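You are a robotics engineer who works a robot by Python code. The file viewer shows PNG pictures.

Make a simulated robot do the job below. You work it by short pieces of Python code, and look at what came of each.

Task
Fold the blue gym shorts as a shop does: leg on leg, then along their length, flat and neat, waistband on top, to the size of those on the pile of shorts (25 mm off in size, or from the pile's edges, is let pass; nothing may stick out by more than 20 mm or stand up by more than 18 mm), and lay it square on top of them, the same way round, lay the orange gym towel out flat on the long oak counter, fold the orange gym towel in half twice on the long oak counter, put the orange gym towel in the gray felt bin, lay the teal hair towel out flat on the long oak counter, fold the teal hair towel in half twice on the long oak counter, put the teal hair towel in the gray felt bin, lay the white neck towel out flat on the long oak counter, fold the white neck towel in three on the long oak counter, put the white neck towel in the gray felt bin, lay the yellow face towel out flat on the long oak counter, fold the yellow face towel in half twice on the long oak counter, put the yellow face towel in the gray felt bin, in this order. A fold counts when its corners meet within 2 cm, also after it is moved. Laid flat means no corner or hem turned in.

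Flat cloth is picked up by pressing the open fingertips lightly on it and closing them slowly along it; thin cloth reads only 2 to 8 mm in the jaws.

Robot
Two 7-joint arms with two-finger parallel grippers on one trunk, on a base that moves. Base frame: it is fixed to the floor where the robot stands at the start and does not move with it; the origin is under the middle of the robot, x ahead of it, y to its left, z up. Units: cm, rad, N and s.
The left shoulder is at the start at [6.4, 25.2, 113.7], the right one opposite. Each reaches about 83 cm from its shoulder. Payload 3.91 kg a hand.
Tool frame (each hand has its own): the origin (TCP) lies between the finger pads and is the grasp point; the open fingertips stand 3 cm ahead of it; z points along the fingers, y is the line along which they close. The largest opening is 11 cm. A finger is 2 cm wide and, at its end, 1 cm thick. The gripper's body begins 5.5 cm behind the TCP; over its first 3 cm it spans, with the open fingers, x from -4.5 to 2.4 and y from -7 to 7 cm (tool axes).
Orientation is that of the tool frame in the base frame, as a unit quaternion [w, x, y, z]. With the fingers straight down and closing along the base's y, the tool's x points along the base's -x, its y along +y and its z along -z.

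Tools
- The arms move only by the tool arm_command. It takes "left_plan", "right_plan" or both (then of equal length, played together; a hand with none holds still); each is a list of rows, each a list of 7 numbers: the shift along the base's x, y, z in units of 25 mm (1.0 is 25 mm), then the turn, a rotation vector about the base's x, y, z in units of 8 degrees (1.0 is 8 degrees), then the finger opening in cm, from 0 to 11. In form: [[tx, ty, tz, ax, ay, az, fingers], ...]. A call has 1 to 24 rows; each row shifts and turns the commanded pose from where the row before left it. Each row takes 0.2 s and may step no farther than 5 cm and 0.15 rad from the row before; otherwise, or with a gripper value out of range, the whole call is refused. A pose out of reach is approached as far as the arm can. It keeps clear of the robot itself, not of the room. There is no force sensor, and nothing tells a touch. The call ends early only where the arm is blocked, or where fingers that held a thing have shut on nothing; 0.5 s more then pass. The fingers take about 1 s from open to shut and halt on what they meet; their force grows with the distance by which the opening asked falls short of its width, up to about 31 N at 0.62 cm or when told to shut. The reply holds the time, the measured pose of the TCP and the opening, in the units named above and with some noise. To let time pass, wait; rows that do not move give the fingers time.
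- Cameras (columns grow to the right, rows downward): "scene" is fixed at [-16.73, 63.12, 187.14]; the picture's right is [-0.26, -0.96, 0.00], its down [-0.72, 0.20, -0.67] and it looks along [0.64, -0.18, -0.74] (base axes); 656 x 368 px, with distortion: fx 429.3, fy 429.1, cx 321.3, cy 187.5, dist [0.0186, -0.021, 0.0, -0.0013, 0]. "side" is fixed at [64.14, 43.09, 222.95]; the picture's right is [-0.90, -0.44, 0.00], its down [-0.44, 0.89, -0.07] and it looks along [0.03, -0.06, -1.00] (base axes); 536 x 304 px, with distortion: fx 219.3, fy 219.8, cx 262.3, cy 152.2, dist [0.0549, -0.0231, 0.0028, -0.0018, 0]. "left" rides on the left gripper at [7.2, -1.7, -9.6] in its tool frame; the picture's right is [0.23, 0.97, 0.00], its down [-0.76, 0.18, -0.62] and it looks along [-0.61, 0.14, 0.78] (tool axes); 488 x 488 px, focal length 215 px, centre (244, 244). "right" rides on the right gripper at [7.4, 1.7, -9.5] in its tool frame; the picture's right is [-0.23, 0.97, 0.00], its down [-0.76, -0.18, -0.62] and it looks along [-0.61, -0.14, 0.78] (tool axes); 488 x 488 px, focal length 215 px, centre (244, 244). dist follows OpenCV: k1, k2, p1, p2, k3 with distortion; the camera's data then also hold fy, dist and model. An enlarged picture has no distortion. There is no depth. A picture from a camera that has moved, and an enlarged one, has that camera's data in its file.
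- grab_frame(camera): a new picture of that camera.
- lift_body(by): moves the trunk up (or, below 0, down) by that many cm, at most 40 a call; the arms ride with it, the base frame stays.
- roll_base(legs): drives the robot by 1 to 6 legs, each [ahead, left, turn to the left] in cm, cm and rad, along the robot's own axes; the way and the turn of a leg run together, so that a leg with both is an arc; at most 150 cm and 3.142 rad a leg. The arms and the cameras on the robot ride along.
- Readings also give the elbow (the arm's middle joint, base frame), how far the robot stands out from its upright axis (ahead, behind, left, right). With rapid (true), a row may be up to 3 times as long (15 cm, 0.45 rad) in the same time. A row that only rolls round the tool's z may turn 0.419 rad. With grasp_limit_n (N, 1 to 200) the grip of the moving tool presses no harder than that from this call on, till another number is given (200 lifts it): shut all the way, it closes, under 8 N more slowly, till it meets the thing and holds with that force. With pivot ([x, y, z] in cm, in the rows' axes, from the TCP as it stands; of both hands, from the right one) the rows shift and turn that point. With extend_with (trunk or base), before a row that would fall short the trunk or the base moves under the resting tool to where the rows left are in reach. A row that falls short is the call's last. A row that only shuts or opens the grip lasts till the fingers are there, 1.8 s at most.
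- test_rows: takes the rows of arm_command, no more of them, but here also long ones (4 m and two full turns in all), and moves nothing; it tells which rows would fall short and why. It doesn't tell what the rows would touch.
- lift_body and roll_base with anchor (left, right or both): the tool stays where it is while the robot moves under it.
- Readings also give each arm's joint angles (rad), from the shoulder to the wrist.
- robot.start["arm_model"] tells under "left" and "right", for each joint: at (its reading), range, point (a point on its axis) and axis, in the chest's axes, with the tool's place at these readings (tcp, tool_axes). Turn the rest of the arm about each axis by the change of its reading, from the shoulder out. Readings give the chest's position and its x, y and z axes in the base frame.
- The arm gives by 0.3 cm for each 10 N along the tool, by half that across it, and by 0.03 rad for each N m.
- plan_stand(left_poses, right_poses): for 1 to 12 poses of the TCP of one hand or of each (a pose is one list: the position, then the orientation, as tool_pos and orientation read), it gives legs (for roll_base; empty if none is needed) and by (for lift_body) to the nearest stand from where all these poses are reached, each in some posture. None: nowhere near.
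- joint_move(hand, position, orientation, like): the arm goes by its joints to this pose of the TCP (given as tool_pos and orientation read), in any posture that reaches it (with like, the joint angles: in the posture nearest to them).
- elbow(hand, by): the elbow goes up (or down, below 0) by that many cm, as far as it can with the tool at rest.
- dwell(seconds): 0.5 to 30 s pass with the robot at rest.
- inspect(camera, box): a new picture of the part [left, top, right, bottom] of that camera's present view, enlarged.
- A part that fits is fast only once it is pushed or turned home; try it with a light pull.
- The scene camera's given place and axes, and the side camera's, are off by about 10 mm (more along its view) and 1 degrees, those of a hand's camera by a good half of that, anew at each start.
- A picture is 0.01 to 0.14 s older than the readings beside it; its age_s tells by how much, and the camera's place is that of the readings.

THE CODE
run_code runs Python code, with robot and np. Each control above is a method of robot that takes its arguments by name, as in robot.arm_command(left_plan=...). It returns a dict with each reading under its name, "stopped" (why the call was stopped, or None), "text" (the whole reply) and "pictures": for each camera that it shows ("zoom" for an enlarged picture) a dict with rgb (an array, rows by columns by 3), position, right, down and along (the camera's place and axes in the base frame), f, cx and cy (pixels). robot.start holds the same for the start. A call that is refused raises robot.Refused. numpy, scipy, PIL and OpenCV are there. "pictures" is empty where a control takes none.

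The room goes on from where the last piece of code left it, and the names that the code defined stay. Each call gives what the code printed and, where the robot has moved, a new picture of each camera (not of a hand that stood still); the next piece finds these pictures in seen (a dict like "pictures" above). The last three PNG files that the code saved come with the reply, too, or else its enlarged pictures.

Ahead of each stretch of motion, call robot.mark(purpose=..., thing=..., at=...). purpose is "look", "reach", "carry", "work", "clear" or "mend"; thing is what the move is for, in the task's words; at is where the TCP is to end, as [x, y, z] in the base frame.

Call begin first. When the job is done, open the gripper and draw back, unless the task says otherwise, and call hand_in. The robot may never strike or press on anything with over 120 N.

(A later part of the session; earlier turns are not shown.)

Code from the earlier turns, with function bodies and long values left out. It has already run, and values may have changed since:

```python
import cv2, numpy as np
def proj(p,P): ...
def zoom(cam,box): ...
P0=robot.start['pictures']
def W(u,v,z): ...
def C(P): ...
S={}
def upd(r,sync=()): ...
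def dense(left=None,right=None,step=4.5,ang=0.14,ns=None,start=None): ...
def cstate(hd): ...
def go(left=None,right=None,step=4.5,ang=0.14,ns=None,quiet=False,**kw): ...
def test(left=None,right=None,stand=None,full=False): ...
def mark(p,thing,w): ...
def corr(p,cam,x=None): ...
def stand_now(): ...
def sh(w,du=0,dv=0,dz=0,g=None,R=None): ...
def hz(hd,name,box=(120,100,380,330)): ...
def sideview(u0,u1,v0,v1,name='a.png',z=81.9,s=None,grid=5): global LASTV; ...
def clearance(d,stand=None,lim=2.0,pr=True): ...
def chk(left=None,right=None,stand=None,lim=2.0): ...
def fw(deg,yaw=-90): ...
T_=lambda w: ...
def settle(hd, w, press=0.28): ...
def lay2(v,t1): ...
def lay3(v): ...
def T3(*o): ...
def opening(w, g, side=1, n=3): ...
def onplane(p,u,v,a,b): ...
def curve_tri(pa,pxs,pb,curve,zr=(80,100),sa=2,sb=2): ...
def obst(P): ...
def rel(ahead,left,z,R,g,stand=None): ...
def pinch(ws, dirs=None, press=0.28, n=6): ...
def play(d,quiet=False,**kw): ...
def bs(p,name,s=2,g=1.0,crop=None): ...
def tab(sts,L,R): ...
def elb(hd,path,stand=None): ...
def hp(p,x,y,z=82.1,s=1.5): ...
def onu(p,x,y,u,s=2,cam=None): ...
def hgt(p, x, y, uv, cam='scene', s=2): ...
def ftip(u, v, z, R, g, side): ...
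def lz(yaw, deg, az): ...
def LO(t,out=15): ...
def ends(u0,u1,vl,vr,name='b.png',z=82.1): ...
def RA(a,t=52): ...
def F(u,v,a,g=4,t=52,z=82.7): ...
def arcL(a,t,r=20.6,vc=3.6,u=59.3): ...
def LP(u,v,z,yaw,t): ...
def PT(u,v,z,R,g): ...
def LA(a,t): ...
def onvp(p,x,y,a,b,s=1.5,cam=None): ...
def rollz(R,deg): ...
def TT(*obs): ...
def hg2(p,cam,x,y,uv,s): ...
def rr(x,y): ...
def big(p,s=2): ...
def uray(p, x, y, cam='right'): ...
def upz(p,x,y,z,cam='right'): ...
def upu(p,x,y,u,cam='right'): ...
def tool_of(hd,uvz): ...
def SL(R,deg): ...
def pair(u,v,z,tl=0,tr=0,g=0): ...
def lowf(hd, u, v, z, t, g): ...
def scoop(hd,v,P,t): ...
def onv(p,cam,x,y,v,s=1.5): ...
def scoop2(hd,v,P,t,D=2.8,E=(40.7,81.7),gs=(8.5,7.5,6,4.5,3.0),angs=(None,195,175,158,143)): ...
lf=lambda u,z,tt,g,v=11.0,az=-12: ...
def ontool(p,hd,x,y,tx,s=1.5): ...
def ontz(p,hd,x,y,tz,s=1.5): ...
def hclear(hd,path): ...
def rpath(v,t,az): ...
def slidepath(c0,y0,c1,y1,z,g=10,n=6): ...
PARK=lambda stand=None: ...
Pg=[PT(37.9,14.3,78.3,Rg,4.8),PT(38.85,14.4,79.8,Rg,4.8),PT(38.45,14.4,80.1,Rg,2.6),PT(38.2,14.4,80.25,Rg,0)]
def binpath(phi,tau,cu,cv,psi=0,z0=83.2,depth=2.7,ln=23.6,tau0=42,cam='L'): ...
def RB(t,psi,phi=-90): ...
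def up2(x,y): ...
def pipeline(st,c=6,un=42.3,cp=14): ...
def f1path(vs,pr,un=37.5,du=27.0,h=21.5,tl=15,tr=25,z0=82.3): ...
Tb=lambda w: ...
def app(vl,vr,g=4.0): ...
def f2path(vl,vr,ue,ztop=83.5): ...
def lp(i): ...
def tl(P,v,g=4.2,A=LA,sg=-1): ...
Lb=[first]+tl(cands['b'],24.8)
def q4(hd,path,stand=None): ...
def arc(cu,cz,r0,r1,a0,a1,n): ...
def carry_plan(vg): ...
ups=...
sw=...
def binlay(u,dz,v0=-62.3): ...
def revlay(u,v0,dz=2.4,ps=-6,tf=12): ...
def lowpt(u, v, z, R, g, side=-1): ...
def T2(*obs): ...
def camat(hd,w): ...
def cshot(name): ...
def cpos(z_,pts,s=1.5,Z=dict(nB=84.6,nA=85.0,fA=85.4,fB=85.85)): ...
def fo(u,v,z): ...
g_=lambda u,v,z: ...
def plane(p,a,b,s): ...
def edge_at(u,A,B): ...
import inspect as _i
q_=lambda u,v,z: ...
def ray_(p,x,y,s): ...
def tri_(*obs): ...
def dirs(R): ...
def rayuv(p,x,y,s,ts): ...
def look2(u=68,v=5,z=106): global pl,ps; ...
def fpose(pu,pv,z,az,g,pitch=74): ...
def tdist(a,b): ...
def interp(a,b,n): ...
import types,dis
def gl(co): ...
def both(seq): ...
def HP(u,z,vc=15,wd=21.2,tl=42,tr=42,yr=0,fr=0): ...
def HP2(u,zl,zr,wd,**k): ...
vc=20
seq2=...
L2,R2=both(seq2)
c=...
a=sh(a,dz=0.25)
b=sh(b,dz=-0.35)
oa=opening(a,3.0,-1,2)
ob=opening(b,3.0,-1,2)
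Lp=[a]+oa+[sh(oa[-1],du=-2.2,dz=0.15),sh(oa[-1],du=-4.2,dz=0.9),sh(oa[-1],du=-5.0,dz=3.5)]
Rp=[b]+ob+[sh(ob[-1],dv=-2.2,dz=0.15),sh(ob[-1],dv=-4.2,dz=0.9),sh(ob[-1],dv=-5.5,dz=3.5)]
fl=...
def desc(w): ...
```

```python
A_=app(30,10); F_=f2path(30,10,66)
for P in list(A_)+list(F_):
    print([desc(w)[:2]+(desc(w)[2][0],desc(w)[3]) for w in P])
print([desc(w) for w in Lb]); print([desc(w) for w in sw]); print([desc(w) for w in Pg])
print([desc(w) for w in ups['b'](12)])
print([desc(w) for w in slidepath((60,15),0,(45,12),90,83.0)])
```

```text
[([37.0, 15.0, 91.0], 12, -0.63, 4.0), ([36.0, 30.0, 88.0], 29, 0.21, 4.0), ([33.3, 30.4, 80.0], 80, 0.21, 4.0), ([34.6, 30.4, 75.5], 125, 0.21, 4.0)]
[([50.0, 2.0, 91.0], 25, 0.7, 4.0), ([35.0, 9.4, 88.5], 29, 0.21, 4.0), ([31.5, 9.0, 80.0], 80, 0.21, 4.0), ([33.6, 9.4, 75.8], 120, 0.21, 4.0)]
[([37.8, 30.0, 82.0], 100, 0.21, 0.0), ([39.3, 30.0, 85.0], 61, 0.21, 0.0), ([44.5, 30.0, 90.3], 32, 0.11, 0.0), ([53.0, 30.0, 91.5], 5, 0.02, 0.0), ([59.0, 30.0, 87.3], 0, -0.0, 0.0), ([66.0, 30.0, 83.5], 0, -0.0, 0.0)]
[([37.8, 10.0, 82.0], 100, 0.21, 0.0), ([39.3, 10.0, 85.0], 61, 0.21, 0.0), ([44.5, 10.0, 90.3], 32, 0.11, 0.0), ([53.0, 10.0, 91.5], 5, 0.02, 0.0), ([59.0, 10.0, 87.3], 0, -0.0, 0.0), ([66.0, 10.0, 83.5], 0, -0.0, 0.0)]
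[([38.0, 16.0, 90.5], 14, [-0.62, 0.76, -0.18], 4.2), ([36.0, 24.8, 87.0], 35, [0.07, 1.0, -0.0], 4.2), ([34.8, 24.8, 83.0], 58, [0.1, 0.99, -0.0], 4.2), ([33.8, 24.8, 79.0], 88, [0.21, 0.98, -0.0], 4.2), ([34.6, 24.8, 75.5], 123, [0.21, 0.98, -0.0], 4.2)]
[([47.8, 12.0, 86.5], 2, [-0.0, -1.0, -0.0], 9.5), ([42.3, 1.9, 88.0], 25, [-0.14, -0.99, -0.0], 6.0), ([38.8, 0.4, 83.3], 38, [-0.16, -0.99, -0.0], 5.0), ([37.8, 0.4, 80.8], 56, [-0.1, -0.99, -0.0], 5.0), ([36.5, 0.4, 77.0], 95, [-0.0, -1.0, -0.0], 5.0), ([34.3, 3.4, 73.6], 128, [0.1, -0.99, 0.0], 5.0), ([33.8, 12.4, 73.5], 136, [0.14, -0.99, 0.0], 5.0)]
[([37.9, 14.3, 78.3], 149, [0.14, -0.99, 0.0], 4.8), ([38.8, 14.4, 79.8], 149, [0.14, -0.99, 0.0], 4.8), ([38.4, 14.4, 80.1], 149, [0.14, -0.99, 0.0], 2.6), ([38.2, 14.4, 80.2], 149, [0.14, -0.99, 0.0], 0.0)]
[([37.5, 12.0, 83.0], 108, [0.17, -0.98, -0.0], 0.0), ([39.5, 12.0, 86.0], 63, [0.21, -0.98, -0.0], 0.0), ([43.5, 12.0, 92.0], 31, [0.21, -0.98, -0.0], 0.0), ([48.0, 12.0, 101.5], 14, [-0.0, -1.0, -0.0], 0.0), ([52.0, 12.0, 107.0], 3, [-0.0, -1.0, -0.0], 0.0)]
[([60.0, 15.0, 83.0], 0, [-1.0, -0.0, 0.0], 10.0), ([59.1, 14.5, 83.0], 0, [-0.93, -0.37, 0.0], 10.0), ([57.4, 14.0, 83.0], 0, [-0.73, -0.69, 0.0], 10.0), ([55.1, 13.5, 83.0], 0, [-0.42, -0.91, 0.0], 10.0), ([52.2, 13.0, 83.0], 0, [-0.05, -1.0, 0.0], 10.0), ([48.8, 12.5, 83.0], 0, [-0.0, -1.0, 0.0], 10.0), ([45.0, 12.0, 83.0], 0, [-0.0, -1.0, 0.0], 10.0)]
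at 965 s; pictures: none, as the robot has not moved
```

```python
Lp=[a]+oa+[sh(oa[-1],du=-1.8,dz=0.1),sh(oa[-1],du=-3.4,dz=0.3),PT(40.0,31.5,86.5,LA(0,22),2.0),PT(42.0,31.5,90,LA(0,10),1.0)]
Rp=[b]+ob+[sh(ob[-1],dv=-2.2,dz=0.15),sh(ob[-1],dv=-4.2,dz=0.7),PT(45.0,3.8,87.0,lz(15,32,90),2.0),PT(45.5,4.5,90,lz(45,15,90),1.0)]
if chk(Lp,Rp):
    mark('clear','white neck towel',Rp[-1])
    r=go(Lp,Rp,step=1.8)
    r=robot.dwell(seconds=1.5); upd(r)
    sideview(34,92,-2,40,'b.png',z=82,s=16)
    ps=zoom('scene',(int(c[0]-110),int(c[1]-75),int(c[0]+110),int(c[1]+85))); bs(ps,'a.png',1.4,1.0)
```

```text
CLOSE {('left', 'lwall'): (0.3, 'elbow', 10)}
at 965 s; pictures: scene, side
```

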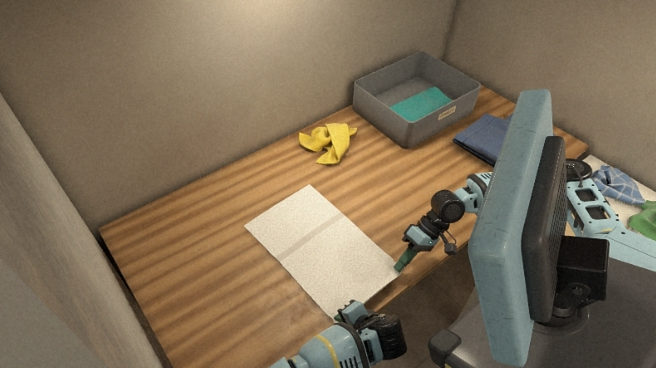

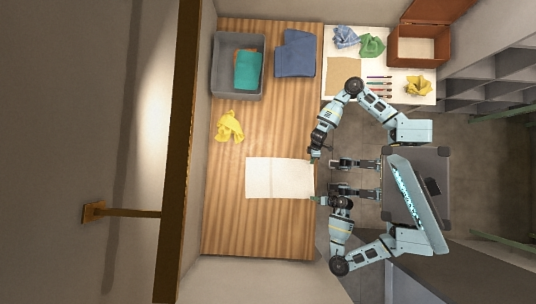

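```python
Lp=[a]+oa+[sh(oa[-1],du=-1.8,dz=0.1),sh(oa[-1],du=-3.4,dz=0.3),PT(40.0,29.5,86.5,LA(0,24),2.0),PT(41.5,27.5,89.5,LA(0,15),1.0)]
print(elb('left',Lp))
if chk(Lp,Rp):
    mark('clear','white neck towel',Rp[-1])
    r=go(Lp,Rp,step=1.8)
    r=robot.dwell(seconds=1.5); upd(r)
    sideview(34,92,-2,40,'b.png',z=82,s=16)
    ps=zoom('scene',(int(c[0]-110),int(c[1]-75),int(c[0]+110),int(c[1]+85))); bs(ps,'a.png',1.4,1.0)
```

```text
[[34.0, 61.0, 104.0], [34.0, 61.0, 105.0], [34.0, 61.0, 105.0], [34.0, 60.0, 106.0], [35.0, 60.0, 107.0], [36.0, 60.0, 111.0], [37.0, 58.0, 115.0]]
CLOSE {('left', 'lwall'): (1.3, 'elbow', 2)}
t 969.2 left uvz [40.64 27.5  92.4 ] g 1.03 err [-0.08 -0.    0.  ] elbow [ 36.  58. 109.]
t 969.2 right uvz [45.5   3.76 92.96] g 0.97 err [0.   0.04 0.06] elbow [ 32. -29. 113.]
at 971 s; pictures: scene, right, left, side, b.png, a.png
```

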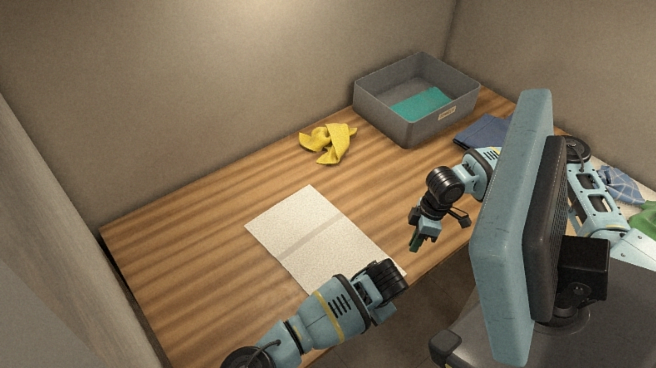

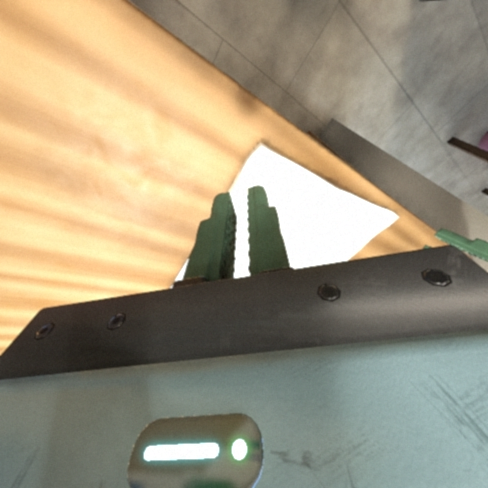

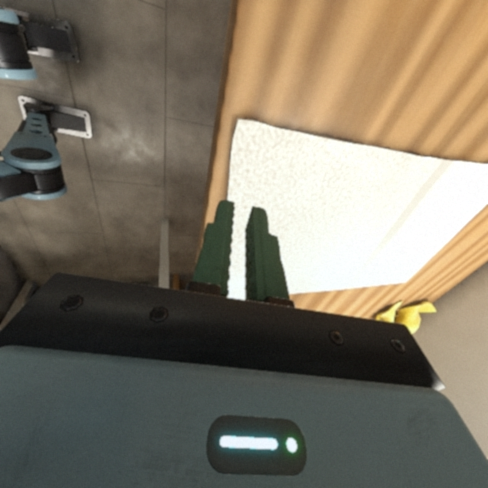

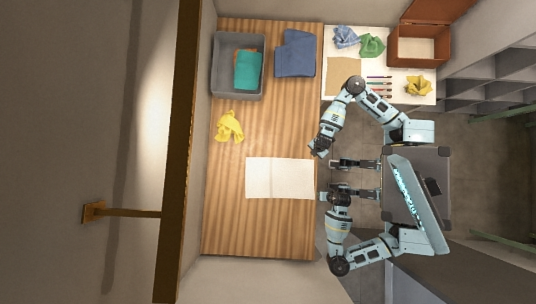

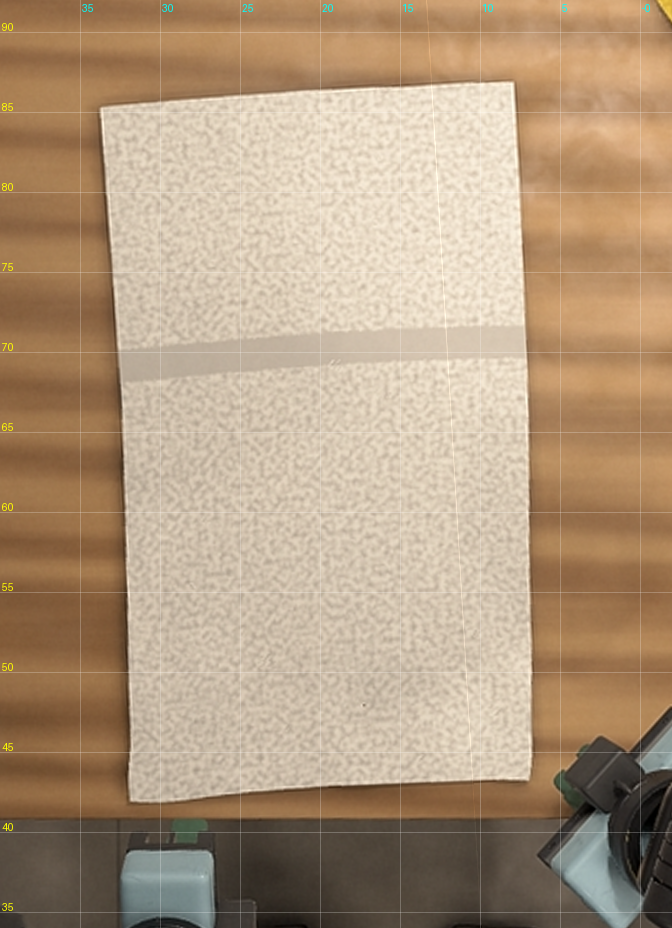

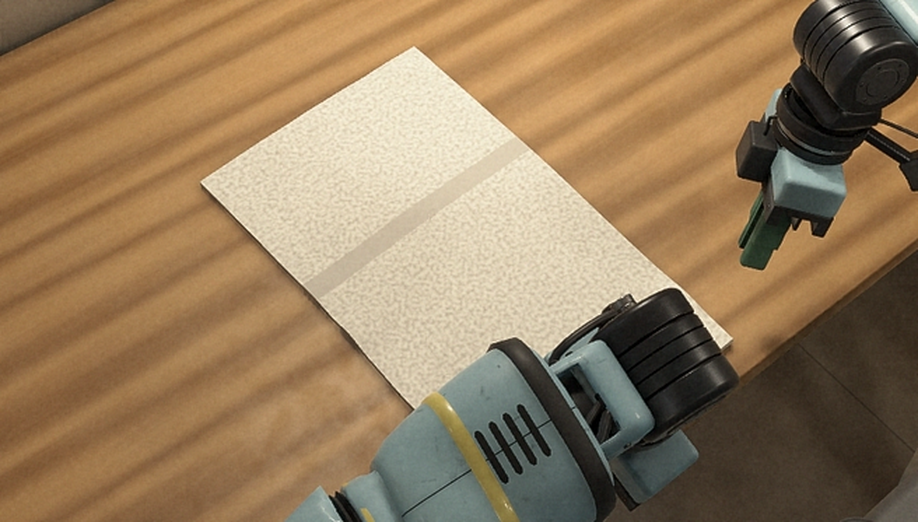

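```python
def LAp(u,v,z,a,t,g): return PT(u,v,z,LA(a,t),g)
def RAp(u,v,z,a,t,g): return PT(u,v,z,RA(a,t),g)
vl,vr=29.9,8.9
dragL=[LAp(48.4,27.3,85,0,3,0),LAp(48.4,27.3,81.85,0,0,0),LAp(42.1,27.3,81.85,0,0,0),LAp(42.1,27.3,84.5,0,4,0)]
dragR=[RAp(49.6,11.5,85,0,3,0),RAp(49.6,11.5,81.85,0,0,0),RAp(42.1,11.5,81.85,0,0,0),RAp(42.1,11.5,84.5,0,4,0)]
def appL(v,g=4.2): return [LAp(36,v,87,-4,35,g),LAp(34.8,v,83,-6,58,g),LAp(33.8,v,79,-12,88,g),LAp(34.6,v,75.5,-12,122,g),LAp(38.4,v,80.2,-12,144,g)]
def appR(v,g=4.2): return [RAp(36,v,87,4,35,g),RAp(34.8,v,83,6,58,g),RAp(33.8,v,79,12,88,g),RAp(34.6,v,75.5,12,122,g),RAp(38.4,v,80.2,12,144,g)]
def overL(v,ue): return [LAp(37.8,v,82,-12,100,0),LAp(39.3,v,85,-12,61,0),LAp(44.5,v,90,-6,32,0),LAp(53,v,90,0,5,0),LAp(ue,v,84,0,0,0)]
def overR(v,ue): return [RAp(37.8,v,82,12,100,0),RAp(39.3,v,85,12,61,0),RAp(44.5,v,90,6,32,0),RAp(53,v,90,0,5,0),RAp(ue,v,84,0,0,0)]
for st in [None,(-1.6,17.7,0),(-1.6,14,0),(-3,15,0),(-4,16,0)]:
    PL=dragL+appL(vl)+overL(vl,60); PR=dragR+appR(vr)+overR(vr,60)
    print(st); print('  ',test(PL,PR,stand=st))
    try: print('  ',clearance(dense(PL,PR,step=2.5),st,2.5,False))
    except Exception as e: print(e)
```

```text
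None
   left hand would fall short: row 5, 6, 7, 8, 9, 10, 11, 12, 13 (row 5: joint 4 at its end (1 is at the shoulder); short by 2.3 cm and 0.14 rad; another posture of the arm  | right hand would fall short: row 5, 6, 7, 8, 9, 10, 11, 12 (row 5: joint 4 at its end (1 is at the shoulder); short by 1.0 cm and 0.07 rad; another posture of the arm rea
   {}
(-1.6, 17.7, 0)
   left hand would fall short: row 5, 6, 7, 8, 9, 11, 12 (row 5: joint 4 at its end (1 is at the shoulder); short by 1.3 cm and 0.07 rad; another posture of the arm reaches  | right hand would fall short: row 6, 7 (row 6: joint 4 at its end (1 is at the shoulder); short by 5.2 cm and 0.384 rad; another posture of the arm reaches the last pose; 
   {('left', 'lwall'): (0.8, 'elbow', 46)}
(-1.6, 14, 0)
   left hand would fall short: row 5, 6, 7, 8, 9, 10, 11, 12 (row 5: joint 4 at its end (1 is at the shoulder); short by 2.1 cm and 0.14 rad; another posture of the arm reac
   {('left', 'lwall'): (1.7, 'elbow', 16), ('right', 'table'): (1.6, 'elbow', 38)}
(-3, 15, 0)
   left hand would fall short: row 5, 6, 7, 8, 9, 12 (row 5: joint 4 at its end (1 is at the shoulder); short by 1.3 cm and 0.07 rad; another posture of the arm reaches the 
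   {('left', 'lwall'): (2.0, 'elbow', 16), ('right', 'table'): (2.0, 'elbow', 38)}
(-4, 16, 0)
   left hand would fall short: row 5, 6, 7, 8 (row 5: joint 4 at its end (1 is at the shoulder); short by 0.5 cm and 0.035 rad; another posture of the arm reaches the last p
   {('left', 'lwall'): (2.1, 'elbow', 16), ('right', 'table'): (2.4, 'elbow', 38)}
at 971 s; pictures: scene, side
```

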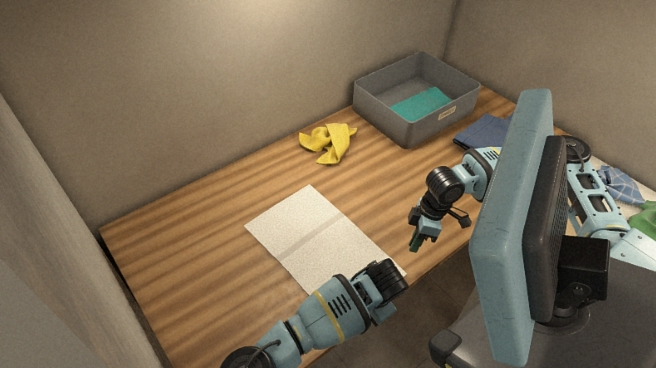

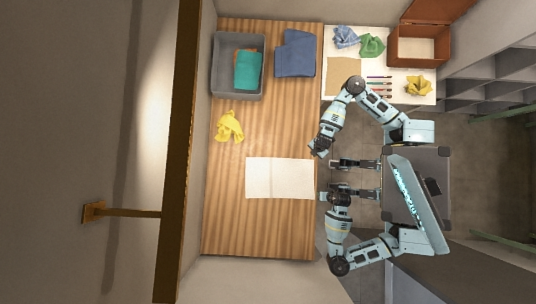

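```python
def rows_short(s):
    import re
    return [m for m in re.findall(r'(left|right) hand would fall short: row ([0-9, ]+)',s)] or s[:30]
for st in [(0.6,17.6,0),(-2,17.6,0),(-4,17.6,0)]:
  for dz in (0,5,10):
    PL=dragL+appL(vl)+overL(vl,60); PR=dragR+appR(vr)+overR(vr,60)
    PL=[sh(w,dz=-dz) for w in PL]; PR=[sh(w,dz=-dz) for w in PR]
    print(st,dz,rows_short(test(PL,PR,stand=st,full=True)))
```

```text
(0.6, 17.6, 0) 0 [('left', '5, 6, 7, 8, 9, 10, 11, 12, 13 '), ('right', '5, 6, 7, 8, 9, 10, 11, 12 ')]
(0.6, 17.6, 0) 5 [('left', '5, 6 ')]
(0.6, 17.6, 0) 10 [('left', '9 '), ('right', '9 ')]
(-2, 17.6, 0) 0 [('left', '5, 6, 7, 8, 9, 12 '), ('right', '6 ')]
(-2, 17.6, 0) 5 every row is in reach
(-2, 17.6, 0) 10 [('left', '9 '), ('right', '9 ')]
(-4, 17.6, 0) 0 [('left', '6, 7, 8 ')]
(-4, 17.6, 0) 5 every row is in reach
(-4, 17.6, 0) 10 [('left', '9 '), ('right', '9 ')]
at 971 s; pictures: scene, side
```

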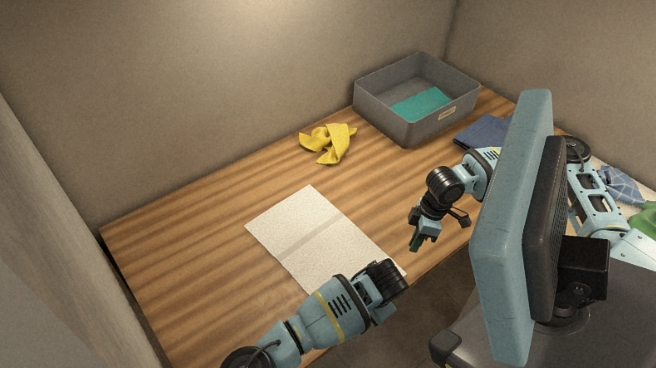

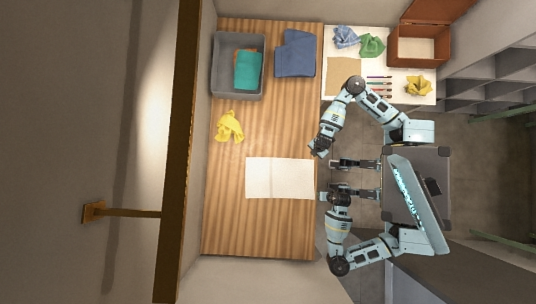

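```python
for st in [(0.6,17.6,0),(-1,17,0)]:
  for dz in (6,7,8):
    PL=dragL+appL(vl)+overL(vl,60); PR=dragR+appR(vr)+overR(vr,60)
    PL=[sh(w,dz=-dz) for w in PL]; PR=[sh(w,dz=-dz) for w in PR]
    print(st,dz,rows_short(test(PL,PR,stand=st,full=True)), elb('left',PL,st)[::2])
```

```text
(0.6, 17.6, 0) 6 [('left', '5, 6 ')] [[36.0, 56.0, 103.0], [35.0, 57.0, 102.0], [35.0, 59.0, 104.0], [16.0, 62.0, 87.0], [13.0, 47.0, 81.0], [5.0, 60.0, 85.0], [36.0, 57.0, 103.0]]
(0.6, 17.6, 0) 7 every row is in reach [[36.0, 56.0, 103.0], [35.0, 57.0, 101.0], [34.0, 59.0, 103.0], [17.0, 61.0, 87.0], [13.0, 45.0, 81.0], [4.0, 60.0, 85.0], [35.0, 56.0, 102.0]]
(0.6, 17.6, 0) 8 every row is in reach [[36.0, 56.0, 102.0], [34.0, 57.0, 101.0], [33.0, 60.0, 101.0], [17.0, 61.0, 87.0], [14.0, 44.0, 81.0], [3.0, 59.0, 85.0], [35.0, 56.0, 101.0]]
(-1, 17, 0) 6 every row is in reach [[34.0, 55.0, 103.0], [33.0, 57.0, 102.0], [32.0, 60.0, 104.0], [16.0, 61.0, 88.0], [13.0, 46.0, 81.0], [5.0, 60.0, 85.0], [34.0, 56.0, 103.0]]
(-1, 17, 0) 7 every row is in reach [[34.0, 55.0, 103.0], [33.0, 56.0, 101.0], [31.0, 60.0, 102.0], [17.0, 61.0, 88.0], [13.0, 44.0, 81.0], [4.0, 60.0, 85.0], [34.0, 55.0, 102.0]]
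(-1, 17, 0) 8 every row is in reach [[34.0, 55.0, 102.0], [33.0, 56.0, 101.0], [30.0, 61.0, 101.0], [17.0, 60.0, 88.0], [13.0, 43.0, 81.0], [3.0, 59.0, 85.0], [34.0, 55.0, 101.0]]
at 971 s; pictures: scene, side
```

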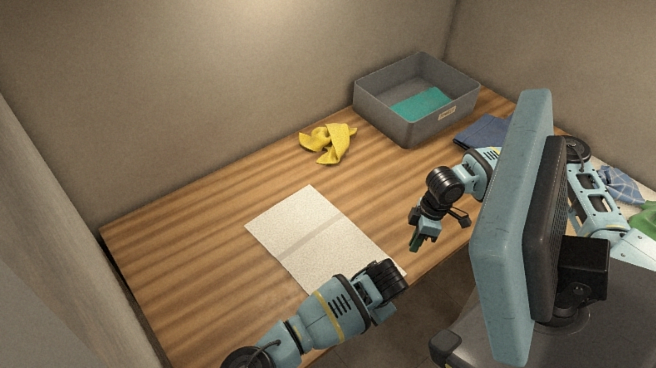

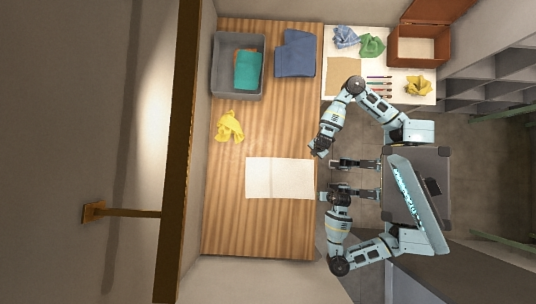

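```python
mark('reach','white neck towel',dragL[1])
r=robot.lift_body(by=7.5,anchor='both'); upd(r,sync=('left','right'))
print(r['stopped'],S['chest position'],S['trunk travel left (down, up)'],stand_now()); print(cstate('left')); print(cstate('right'))
PL=dragL+appL(vl)+overL(vl,60); PR=dragR+appR(vr)+overR(vr,60)
print(test(PL,PR)); print(chk(PL,PR))
```

```text
None [-4.8, 17.12, 122.23] [-47.2, 4.3] (np.float64(0.6), np.float64(17.56), np.float64(0.0))
left uvz [40.66 27.57 92.27] g 1.03 err [0. 0. 0.] elbow [ 33.  58. 115.]
right uvz [45.49  3.78 92.84] g 0.97 err [0. 0. 0.] elbow [ 31. -27. 119.]
right hand would fall short: row 9 (row 9: joint 6 at its end (1 is at the shoulder); short by 0.7 cm and 0.035 rad; another posture of the arm reaches the last pose; wit
REACH right hand would fall short: row 9 (row 9: joint 6 at its end (1 is at the shoulder); short by 0.7 cm and 0.035 rad; another posture of the arm reaches the last pose; wit
False
at 973 s; pictures: scene, side
```

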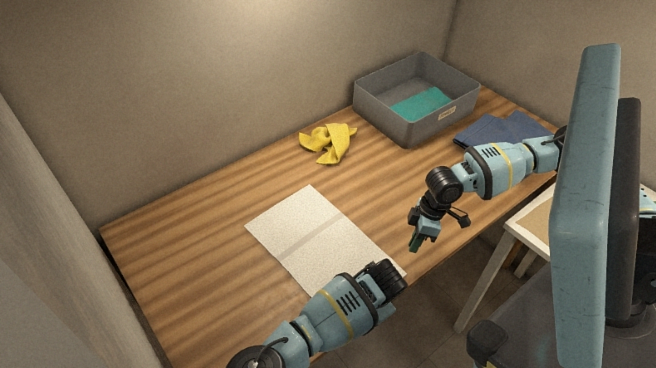

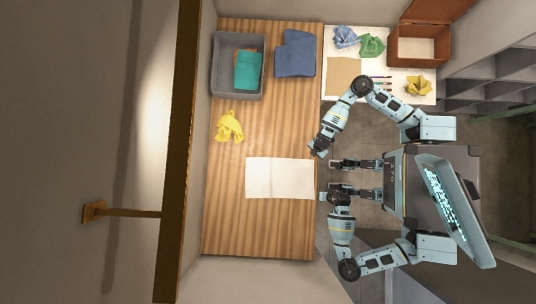

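```python
Lp=[LAp(48.4,27.3,84.5,0,3,0),LAp(48.4,27.3,82.5,0,0,0),LAp(48.4,27.3,81.7,0,0,0)]
Rp=[RAp(49.4,11.0,84.8,-8,3,0),RAp(49.6,11.5,82.5,0,0,0),RAp(49.6,11.5,81.7,0,0,0)]
if chk(Lp,Rp):
    r=go(Lp,Rp,step=3.0,ang=0.14)
    hz('left','a.png'); hz('right','b.png')
```

```text
t 974.8 left uvz [48.35 27.26 84.9 ] g 0.00 err [-0.05 -0.04  0.2 ] elbow [ 34.  53. 111.]
t 974.8 right uvz [49.59 11.55 85.01] g 0.00 err [-0.01  0.05  0.31] elbow [ 36. -14. 116.]
at 975 s; pictures: scene, right, left, side, a.png, b.png
```

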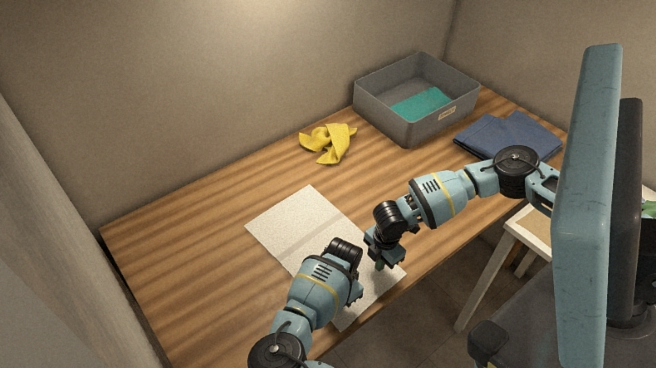

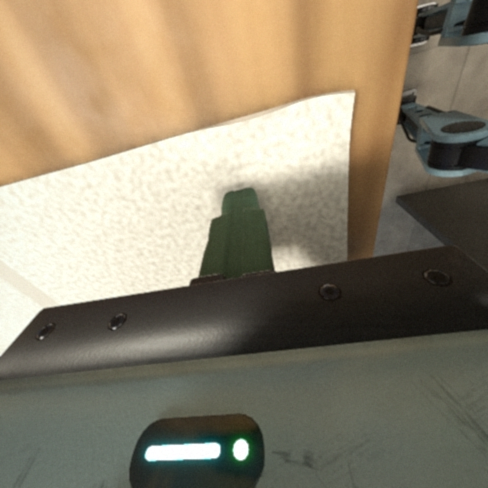

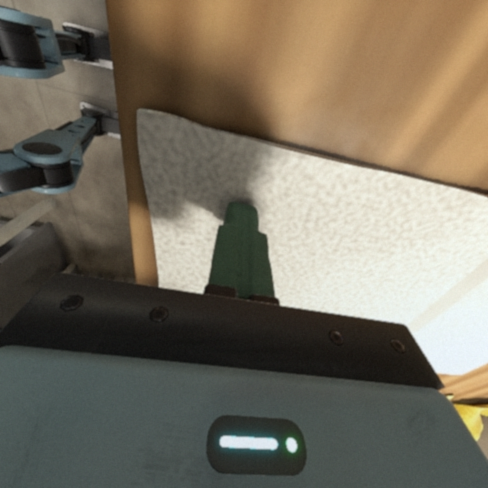

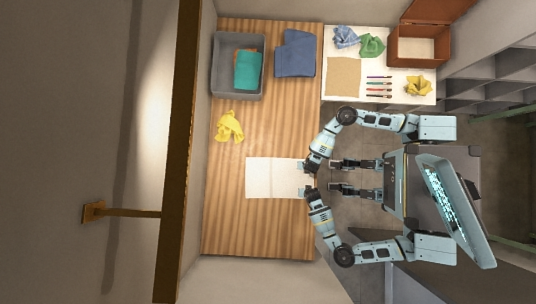

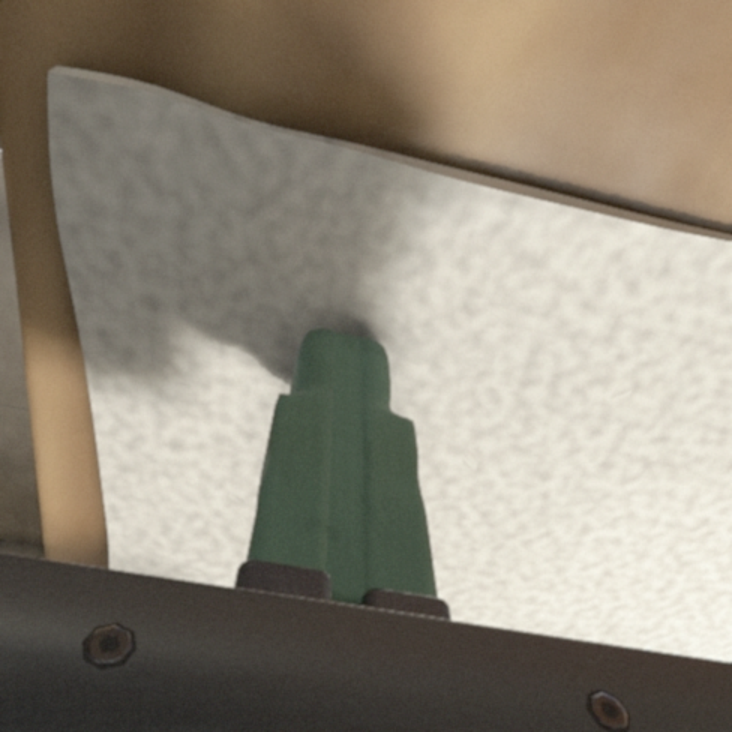

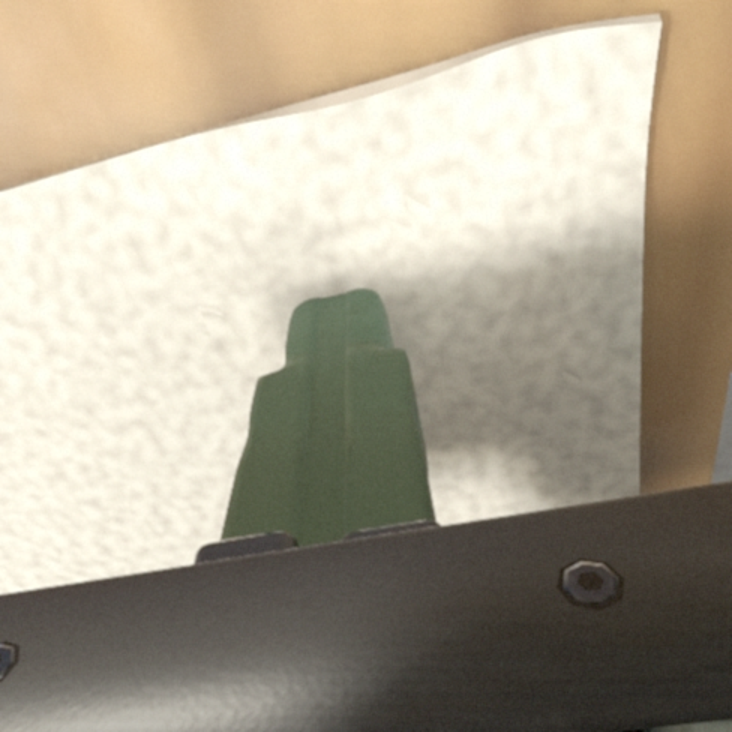

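```python
Lp=[LAp(48.2,27.3,81.75,0,0,0),LAp(42.1,27.2,81.75,0,0,0),LAp(42.1,27.2,83.2,0,1,0),LAp(40.5,27.8,86.5,-2,12,2.0)]
Rp=[RAp(49.4,11.5,81.85,0,0,0),RAp(42.1,11.4,81.85,0,0,0),RAp(42.1,11.4,83.2,0,1,0),RAp(40.5,10.8,86.5,2,12,2.0)]
if chk(Lp,Rp):
    mark('work','white neck towel',Lp[1])
    r=go(Lp,Rp,step=1.6)
    sideview(30,86,-2,40,'c.png',z=82,s=16)
    pl=zoom('left',(80,40,400,360)); bs(pl,'a.png',1.5,0.9)
    pr=zoom('right',(80,40,400,360)); bs(pr,'b.png',1.5,0.8)
```

```text
t 977.3 left uvz [39.86 27.73 89.52] g 2.00 err [-0.02 -0.09  0.09] elbow [ 32.  58. 113.]
t 977.3 right uvz [39.83 10.79 89.54] g 2.00 err [-0.04  0.01  0.11] elbow [ 36. -18. 119.]
at 978 s; pictures: scene, right, left, side, c.png, a.png, b.png
```

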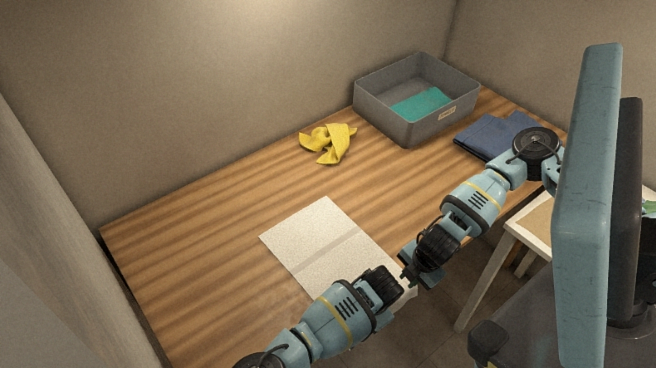

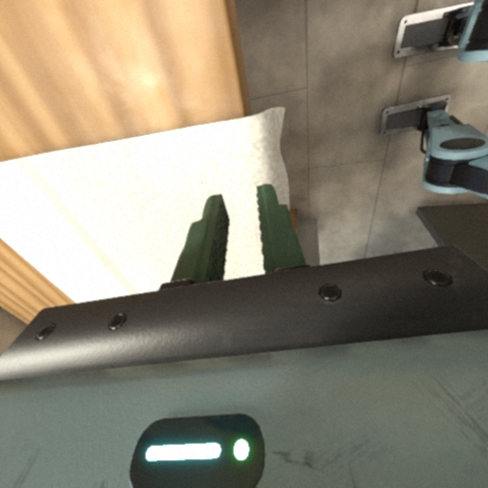

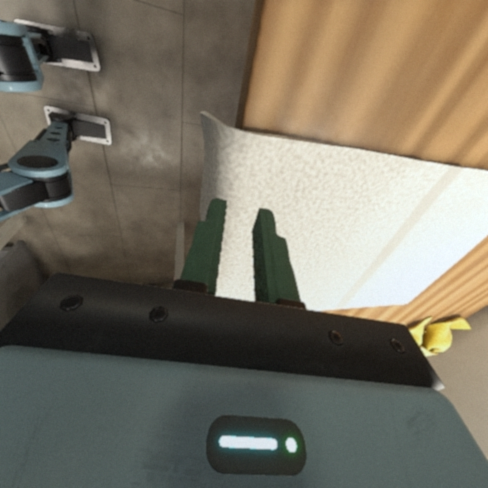

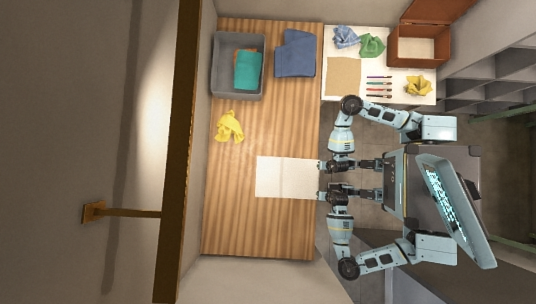

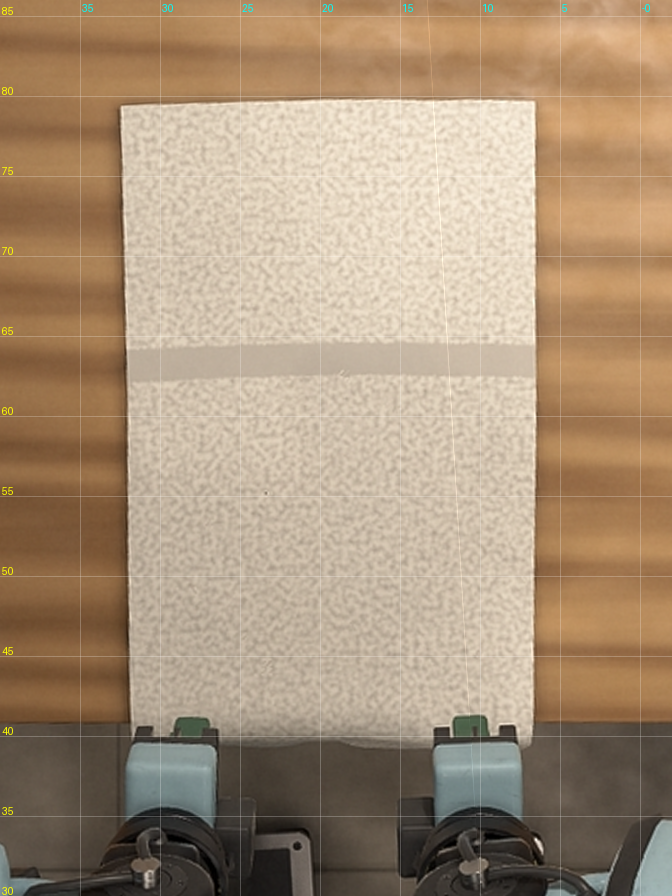

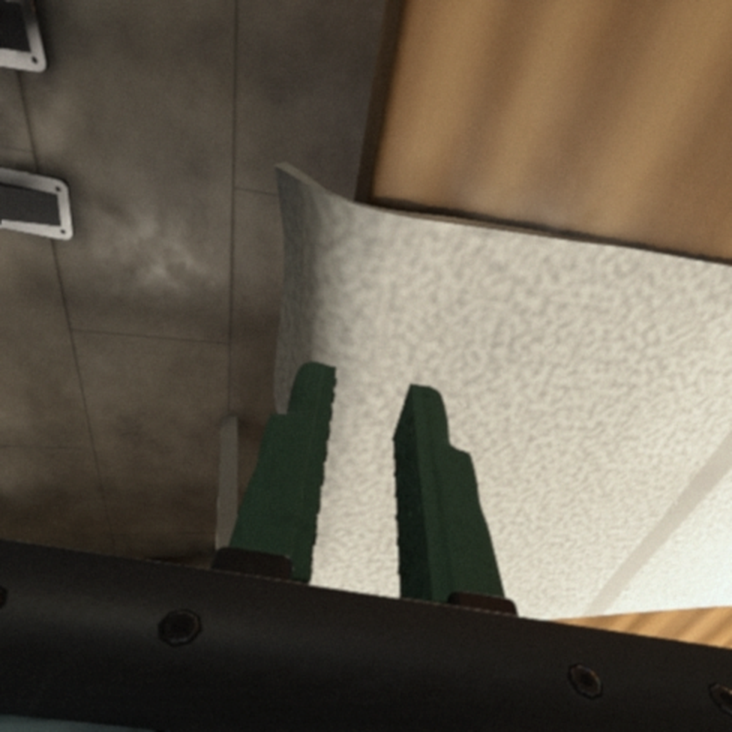

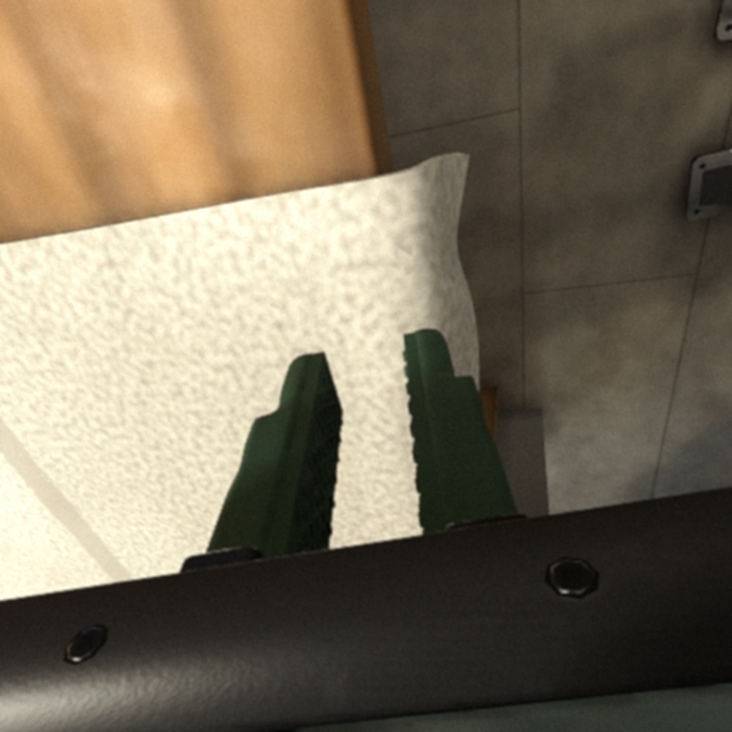

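```python
for px in [(278,165),(300,180),(330,195),(370,207)]: print('L',np.round(onv(pl,'left',*px,31.85,1.5),2))
for px in [(468,155),(445,155),(420,164),(380,175)]: print('R',np.round(onv(pr,'right',*px,6.7,1.5),2))
print(hp(corr(pl,'left'),372,203,81.7,1.5),hp(corr(pr,'right'),376,174,81.7,1.5))
print(hp(corr(pl,'left'),600,243,82.05,1.5),hp(corr(pr,'right'),150,218,82.05,1.5))
```

```text
L [37.8 31.8 77.7]
L [38.5 31.8 79.7]
L [39.3 31.8 81.2]
L [40.5 31.8 81.9]
R [38.   6.7 79.3]
R [38.8  6.7 78.4]
R [39.6  6.7 79.3]
R [40.8  6.7 79.9]
[40.60560976 31.93973039] [40.54247892  6.39688977]
[49.10784423 32.01221509] [48.38849589  6.33801455]
at 978 s; pictures: none, as the robot has not moved
```

```python
vl,vr=29.9,8.4
def appL(v,g=3.8): return [LAp(36.3,v,86,-4,35,g),LAp(34.8,v,82.5,-6,58,g),LAp(34.0,v,78.8,-10,88,g),LAp(34.9,v,75.6,-10,122,g),LAp(36.6,v,76.6,-10,134,g)]
def appR(v,g=3.8): return [RAp(36.3,v,86,4,35,g),RAp(34.8,v,82.5,6,58,g),RAp(34.0,v,78.8,10,88,g),RAp(34.9,v,75.6,10,122,g),RAp(36.6,v,76.6,10,134,g)]
def gripP(F,v,a,t=139): return [F(38.5,v,80.0,a,t,3.6),F(38.9,v,80.65,a,t,2.2),F(39.1,v,80.9,a,t,1.2),F(39.1,v,80.9,a,t,0)]
Lp,Rp=appL(vl),appR(vr)
print(test(Lp+gripP(LAp,vl,-10),Rp+gripP(RAp,vr,10)))
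if chk(Lp,Rp):
    mark('reach','white neck towel',gripP(LAp,vl,-10)[-1])
    r=go(Lp,Rp,step=3.0)
    pl=zoom('left',(120,80,380,340)); bs(pl,'a.png',1.5,1.1)
    pr=zoom('right',(120,80,380,340)); bs(pr,'b.png',1.5,1.1)
```

```text
every row is in reach
t 981.6 left uvz [34.37 30.18 74.58] g 3.80 err [-0.1  -0.1   0.06] elbow [13. 42. 90.]
t 981.6 right uvz [34.4   8.08 74.61] g 3.80 err [-0.08  0.06  0.09] elbow [13. -3. 90.]
at 982 s; pictures: scene, right, left, side, a.png, b.png
```

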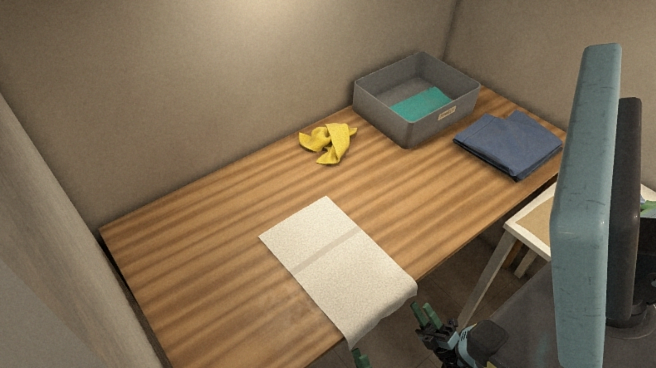

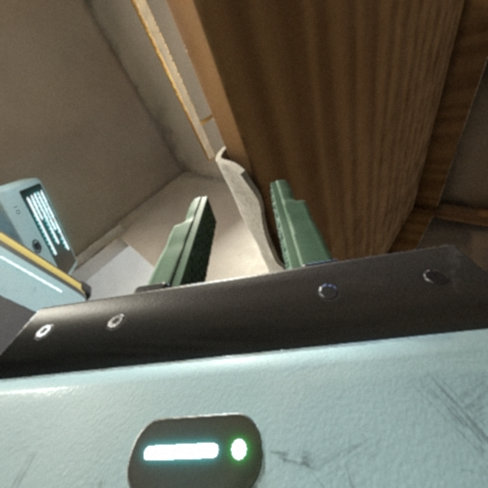

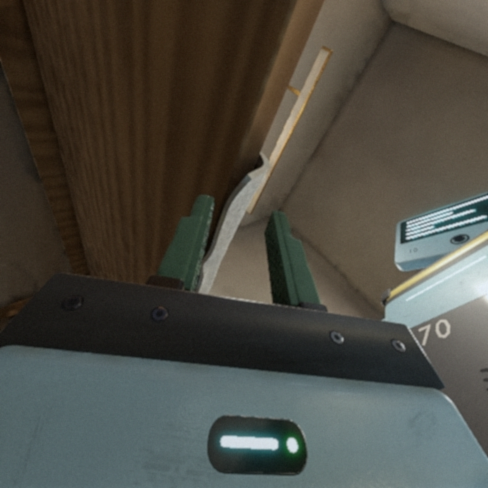

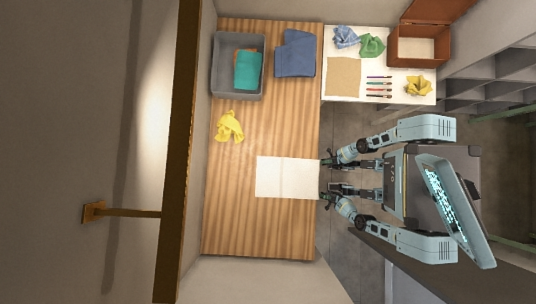

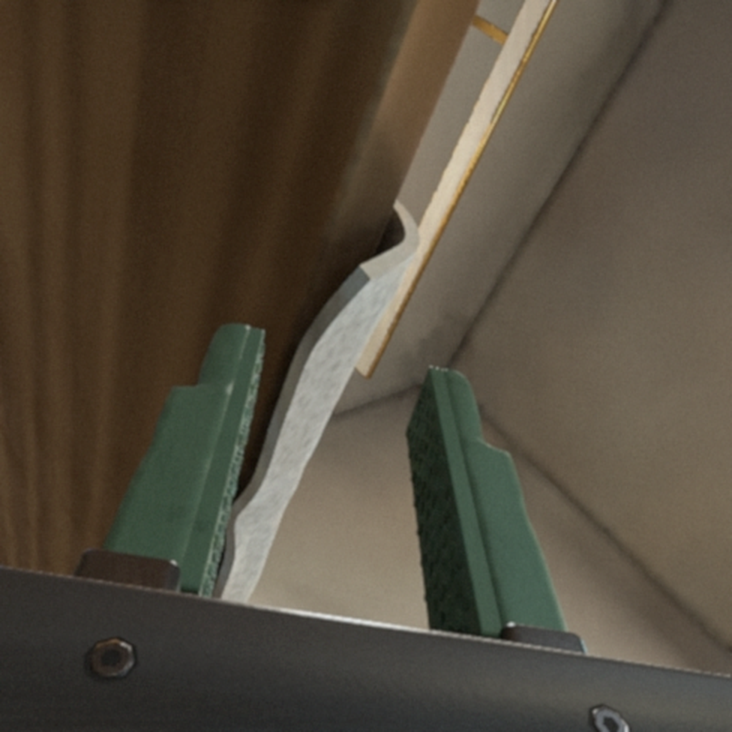

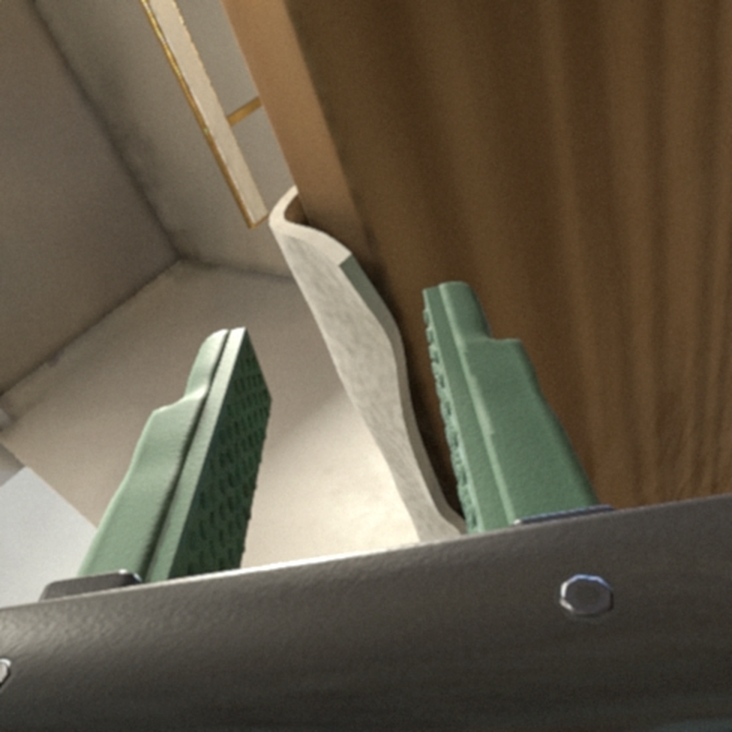

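```python
for px in [(365,272),(395,252),(412,235),(398,205)]: print('L',np.round(onv(pl,'left',*px,31.95,1.5),2))
for px in [(346,258),(305,233),(277,218),(296,188)]: print('R',np.round(onv(pr,'right',*px,6.4,1.5),2))
print('hem L',np.round(onv(pl,'left',320,330,30,1.5),2),'hem R',np.round(onv(pr,'right',385,315,8.4,1.5),2))
print('edge top L',onu(pl,440,95,40.7,1.5,'left'),'bottom',onu(pl,380,100,40.7,1.5,'left'))
print('edge top R',onu(pr,262,105,40.7,1.5,'right'),'bottom',onu(pr,320,105,40.7,1.5,'right'))
```

```text
L [37.8 32.  77.2]
L [38.4 32.  78.8]
L [39.  32.  80.2]
L [40.5 32.  81. ]
R [37.5  6.4 76.6]
R [38.3  6.4 78.6]
R [38.8  6.4 80.2]
R [40.2  6.4 80.9]
hem L [38.2 30.  76.9] hem R [38.2  8.4 76.8]
edge top L [40.7 34.9 81.2] bottom [40.7 34.6 79. ]
edge top R [40.7  4.4 81.6] bottom [40.7  4.6 79.4]
at 982 s; pictures: none, as the robot has not moved
```

```python
def gripP(F,v,a,t=139): return [F(37.9,v,77.2,a,137,3.8),F(38.35,v,79.4,a,t,3.6),F(38.7,v,80.1,a,t,2.3),F(38.9,v,80.4,a,t,1.5)]
Lp,Rp=gripP(LAp,vl,-10),gripP(RAp,vr,10)
if chk(Lp,Rp):
    r=go(Lp,Rp,step=1.5)
    pl=zoom('left',(160,120,340,300)); bs(pl,'a.png',1.5,1.1)
    pr=zoom('right',(160,120,340,300)); bs(pr,'b.png',1.5,1.1)
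```

```text
REACH right hand would fall short: row 1 (row 1: joint 6 at its end (1 is at the shoulder); short by 1.2 cm and 0.052 rad; another posture of the arm reaches the last pose; wit
at 982 s; pictures: scene, side
```

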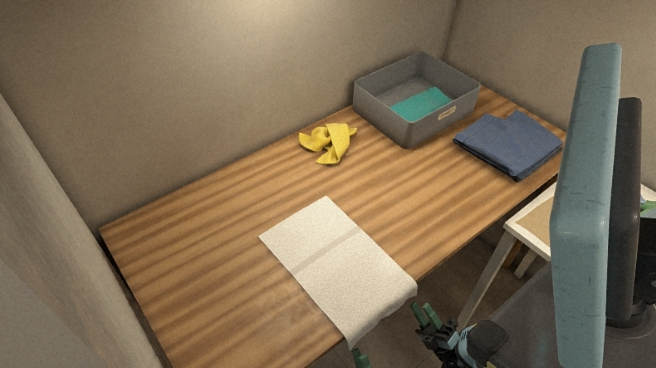

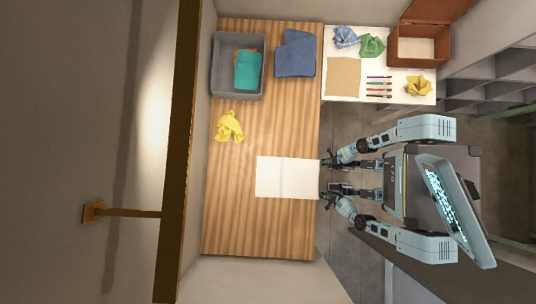

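```python
def gripP(F,v,a,t=135): return [F(37.9,v,77.2,a,t-3,3.8),F(38.35,v,79.4,a,t,3.6),F(38.7,v,80.05,a,t,2.3),F(38.9,v,80.35,a,t,1.5)]
Lp,Rp=gripP(LAp,vl,-10),gripP(RAp,vr,10)
if chk(Lp,Rp):
    r=go(Lp,Rp,step=1.5)
    pl=zoom('left',(160,120,340,300)); bs(pl,'a.png',1.5,1.1)
    pr=zoom('right',(160,120,340,300)); bs(pr,'b.png',1.5,1.1)
```

```text
t 983.0 left uvz [36.75 30.25 78.23] g 1.52 err [-0.06 -0.02  0.  ] elbow [15. 47. 90.]
t 983.0 right uvz [36.78  8.01 78.27] g 1.51 err [-0.03 -0.02  0.04] elbow [15. -9. 90.]
at 983 s; pictures: scene, right, left, side, a.png, b.png
```

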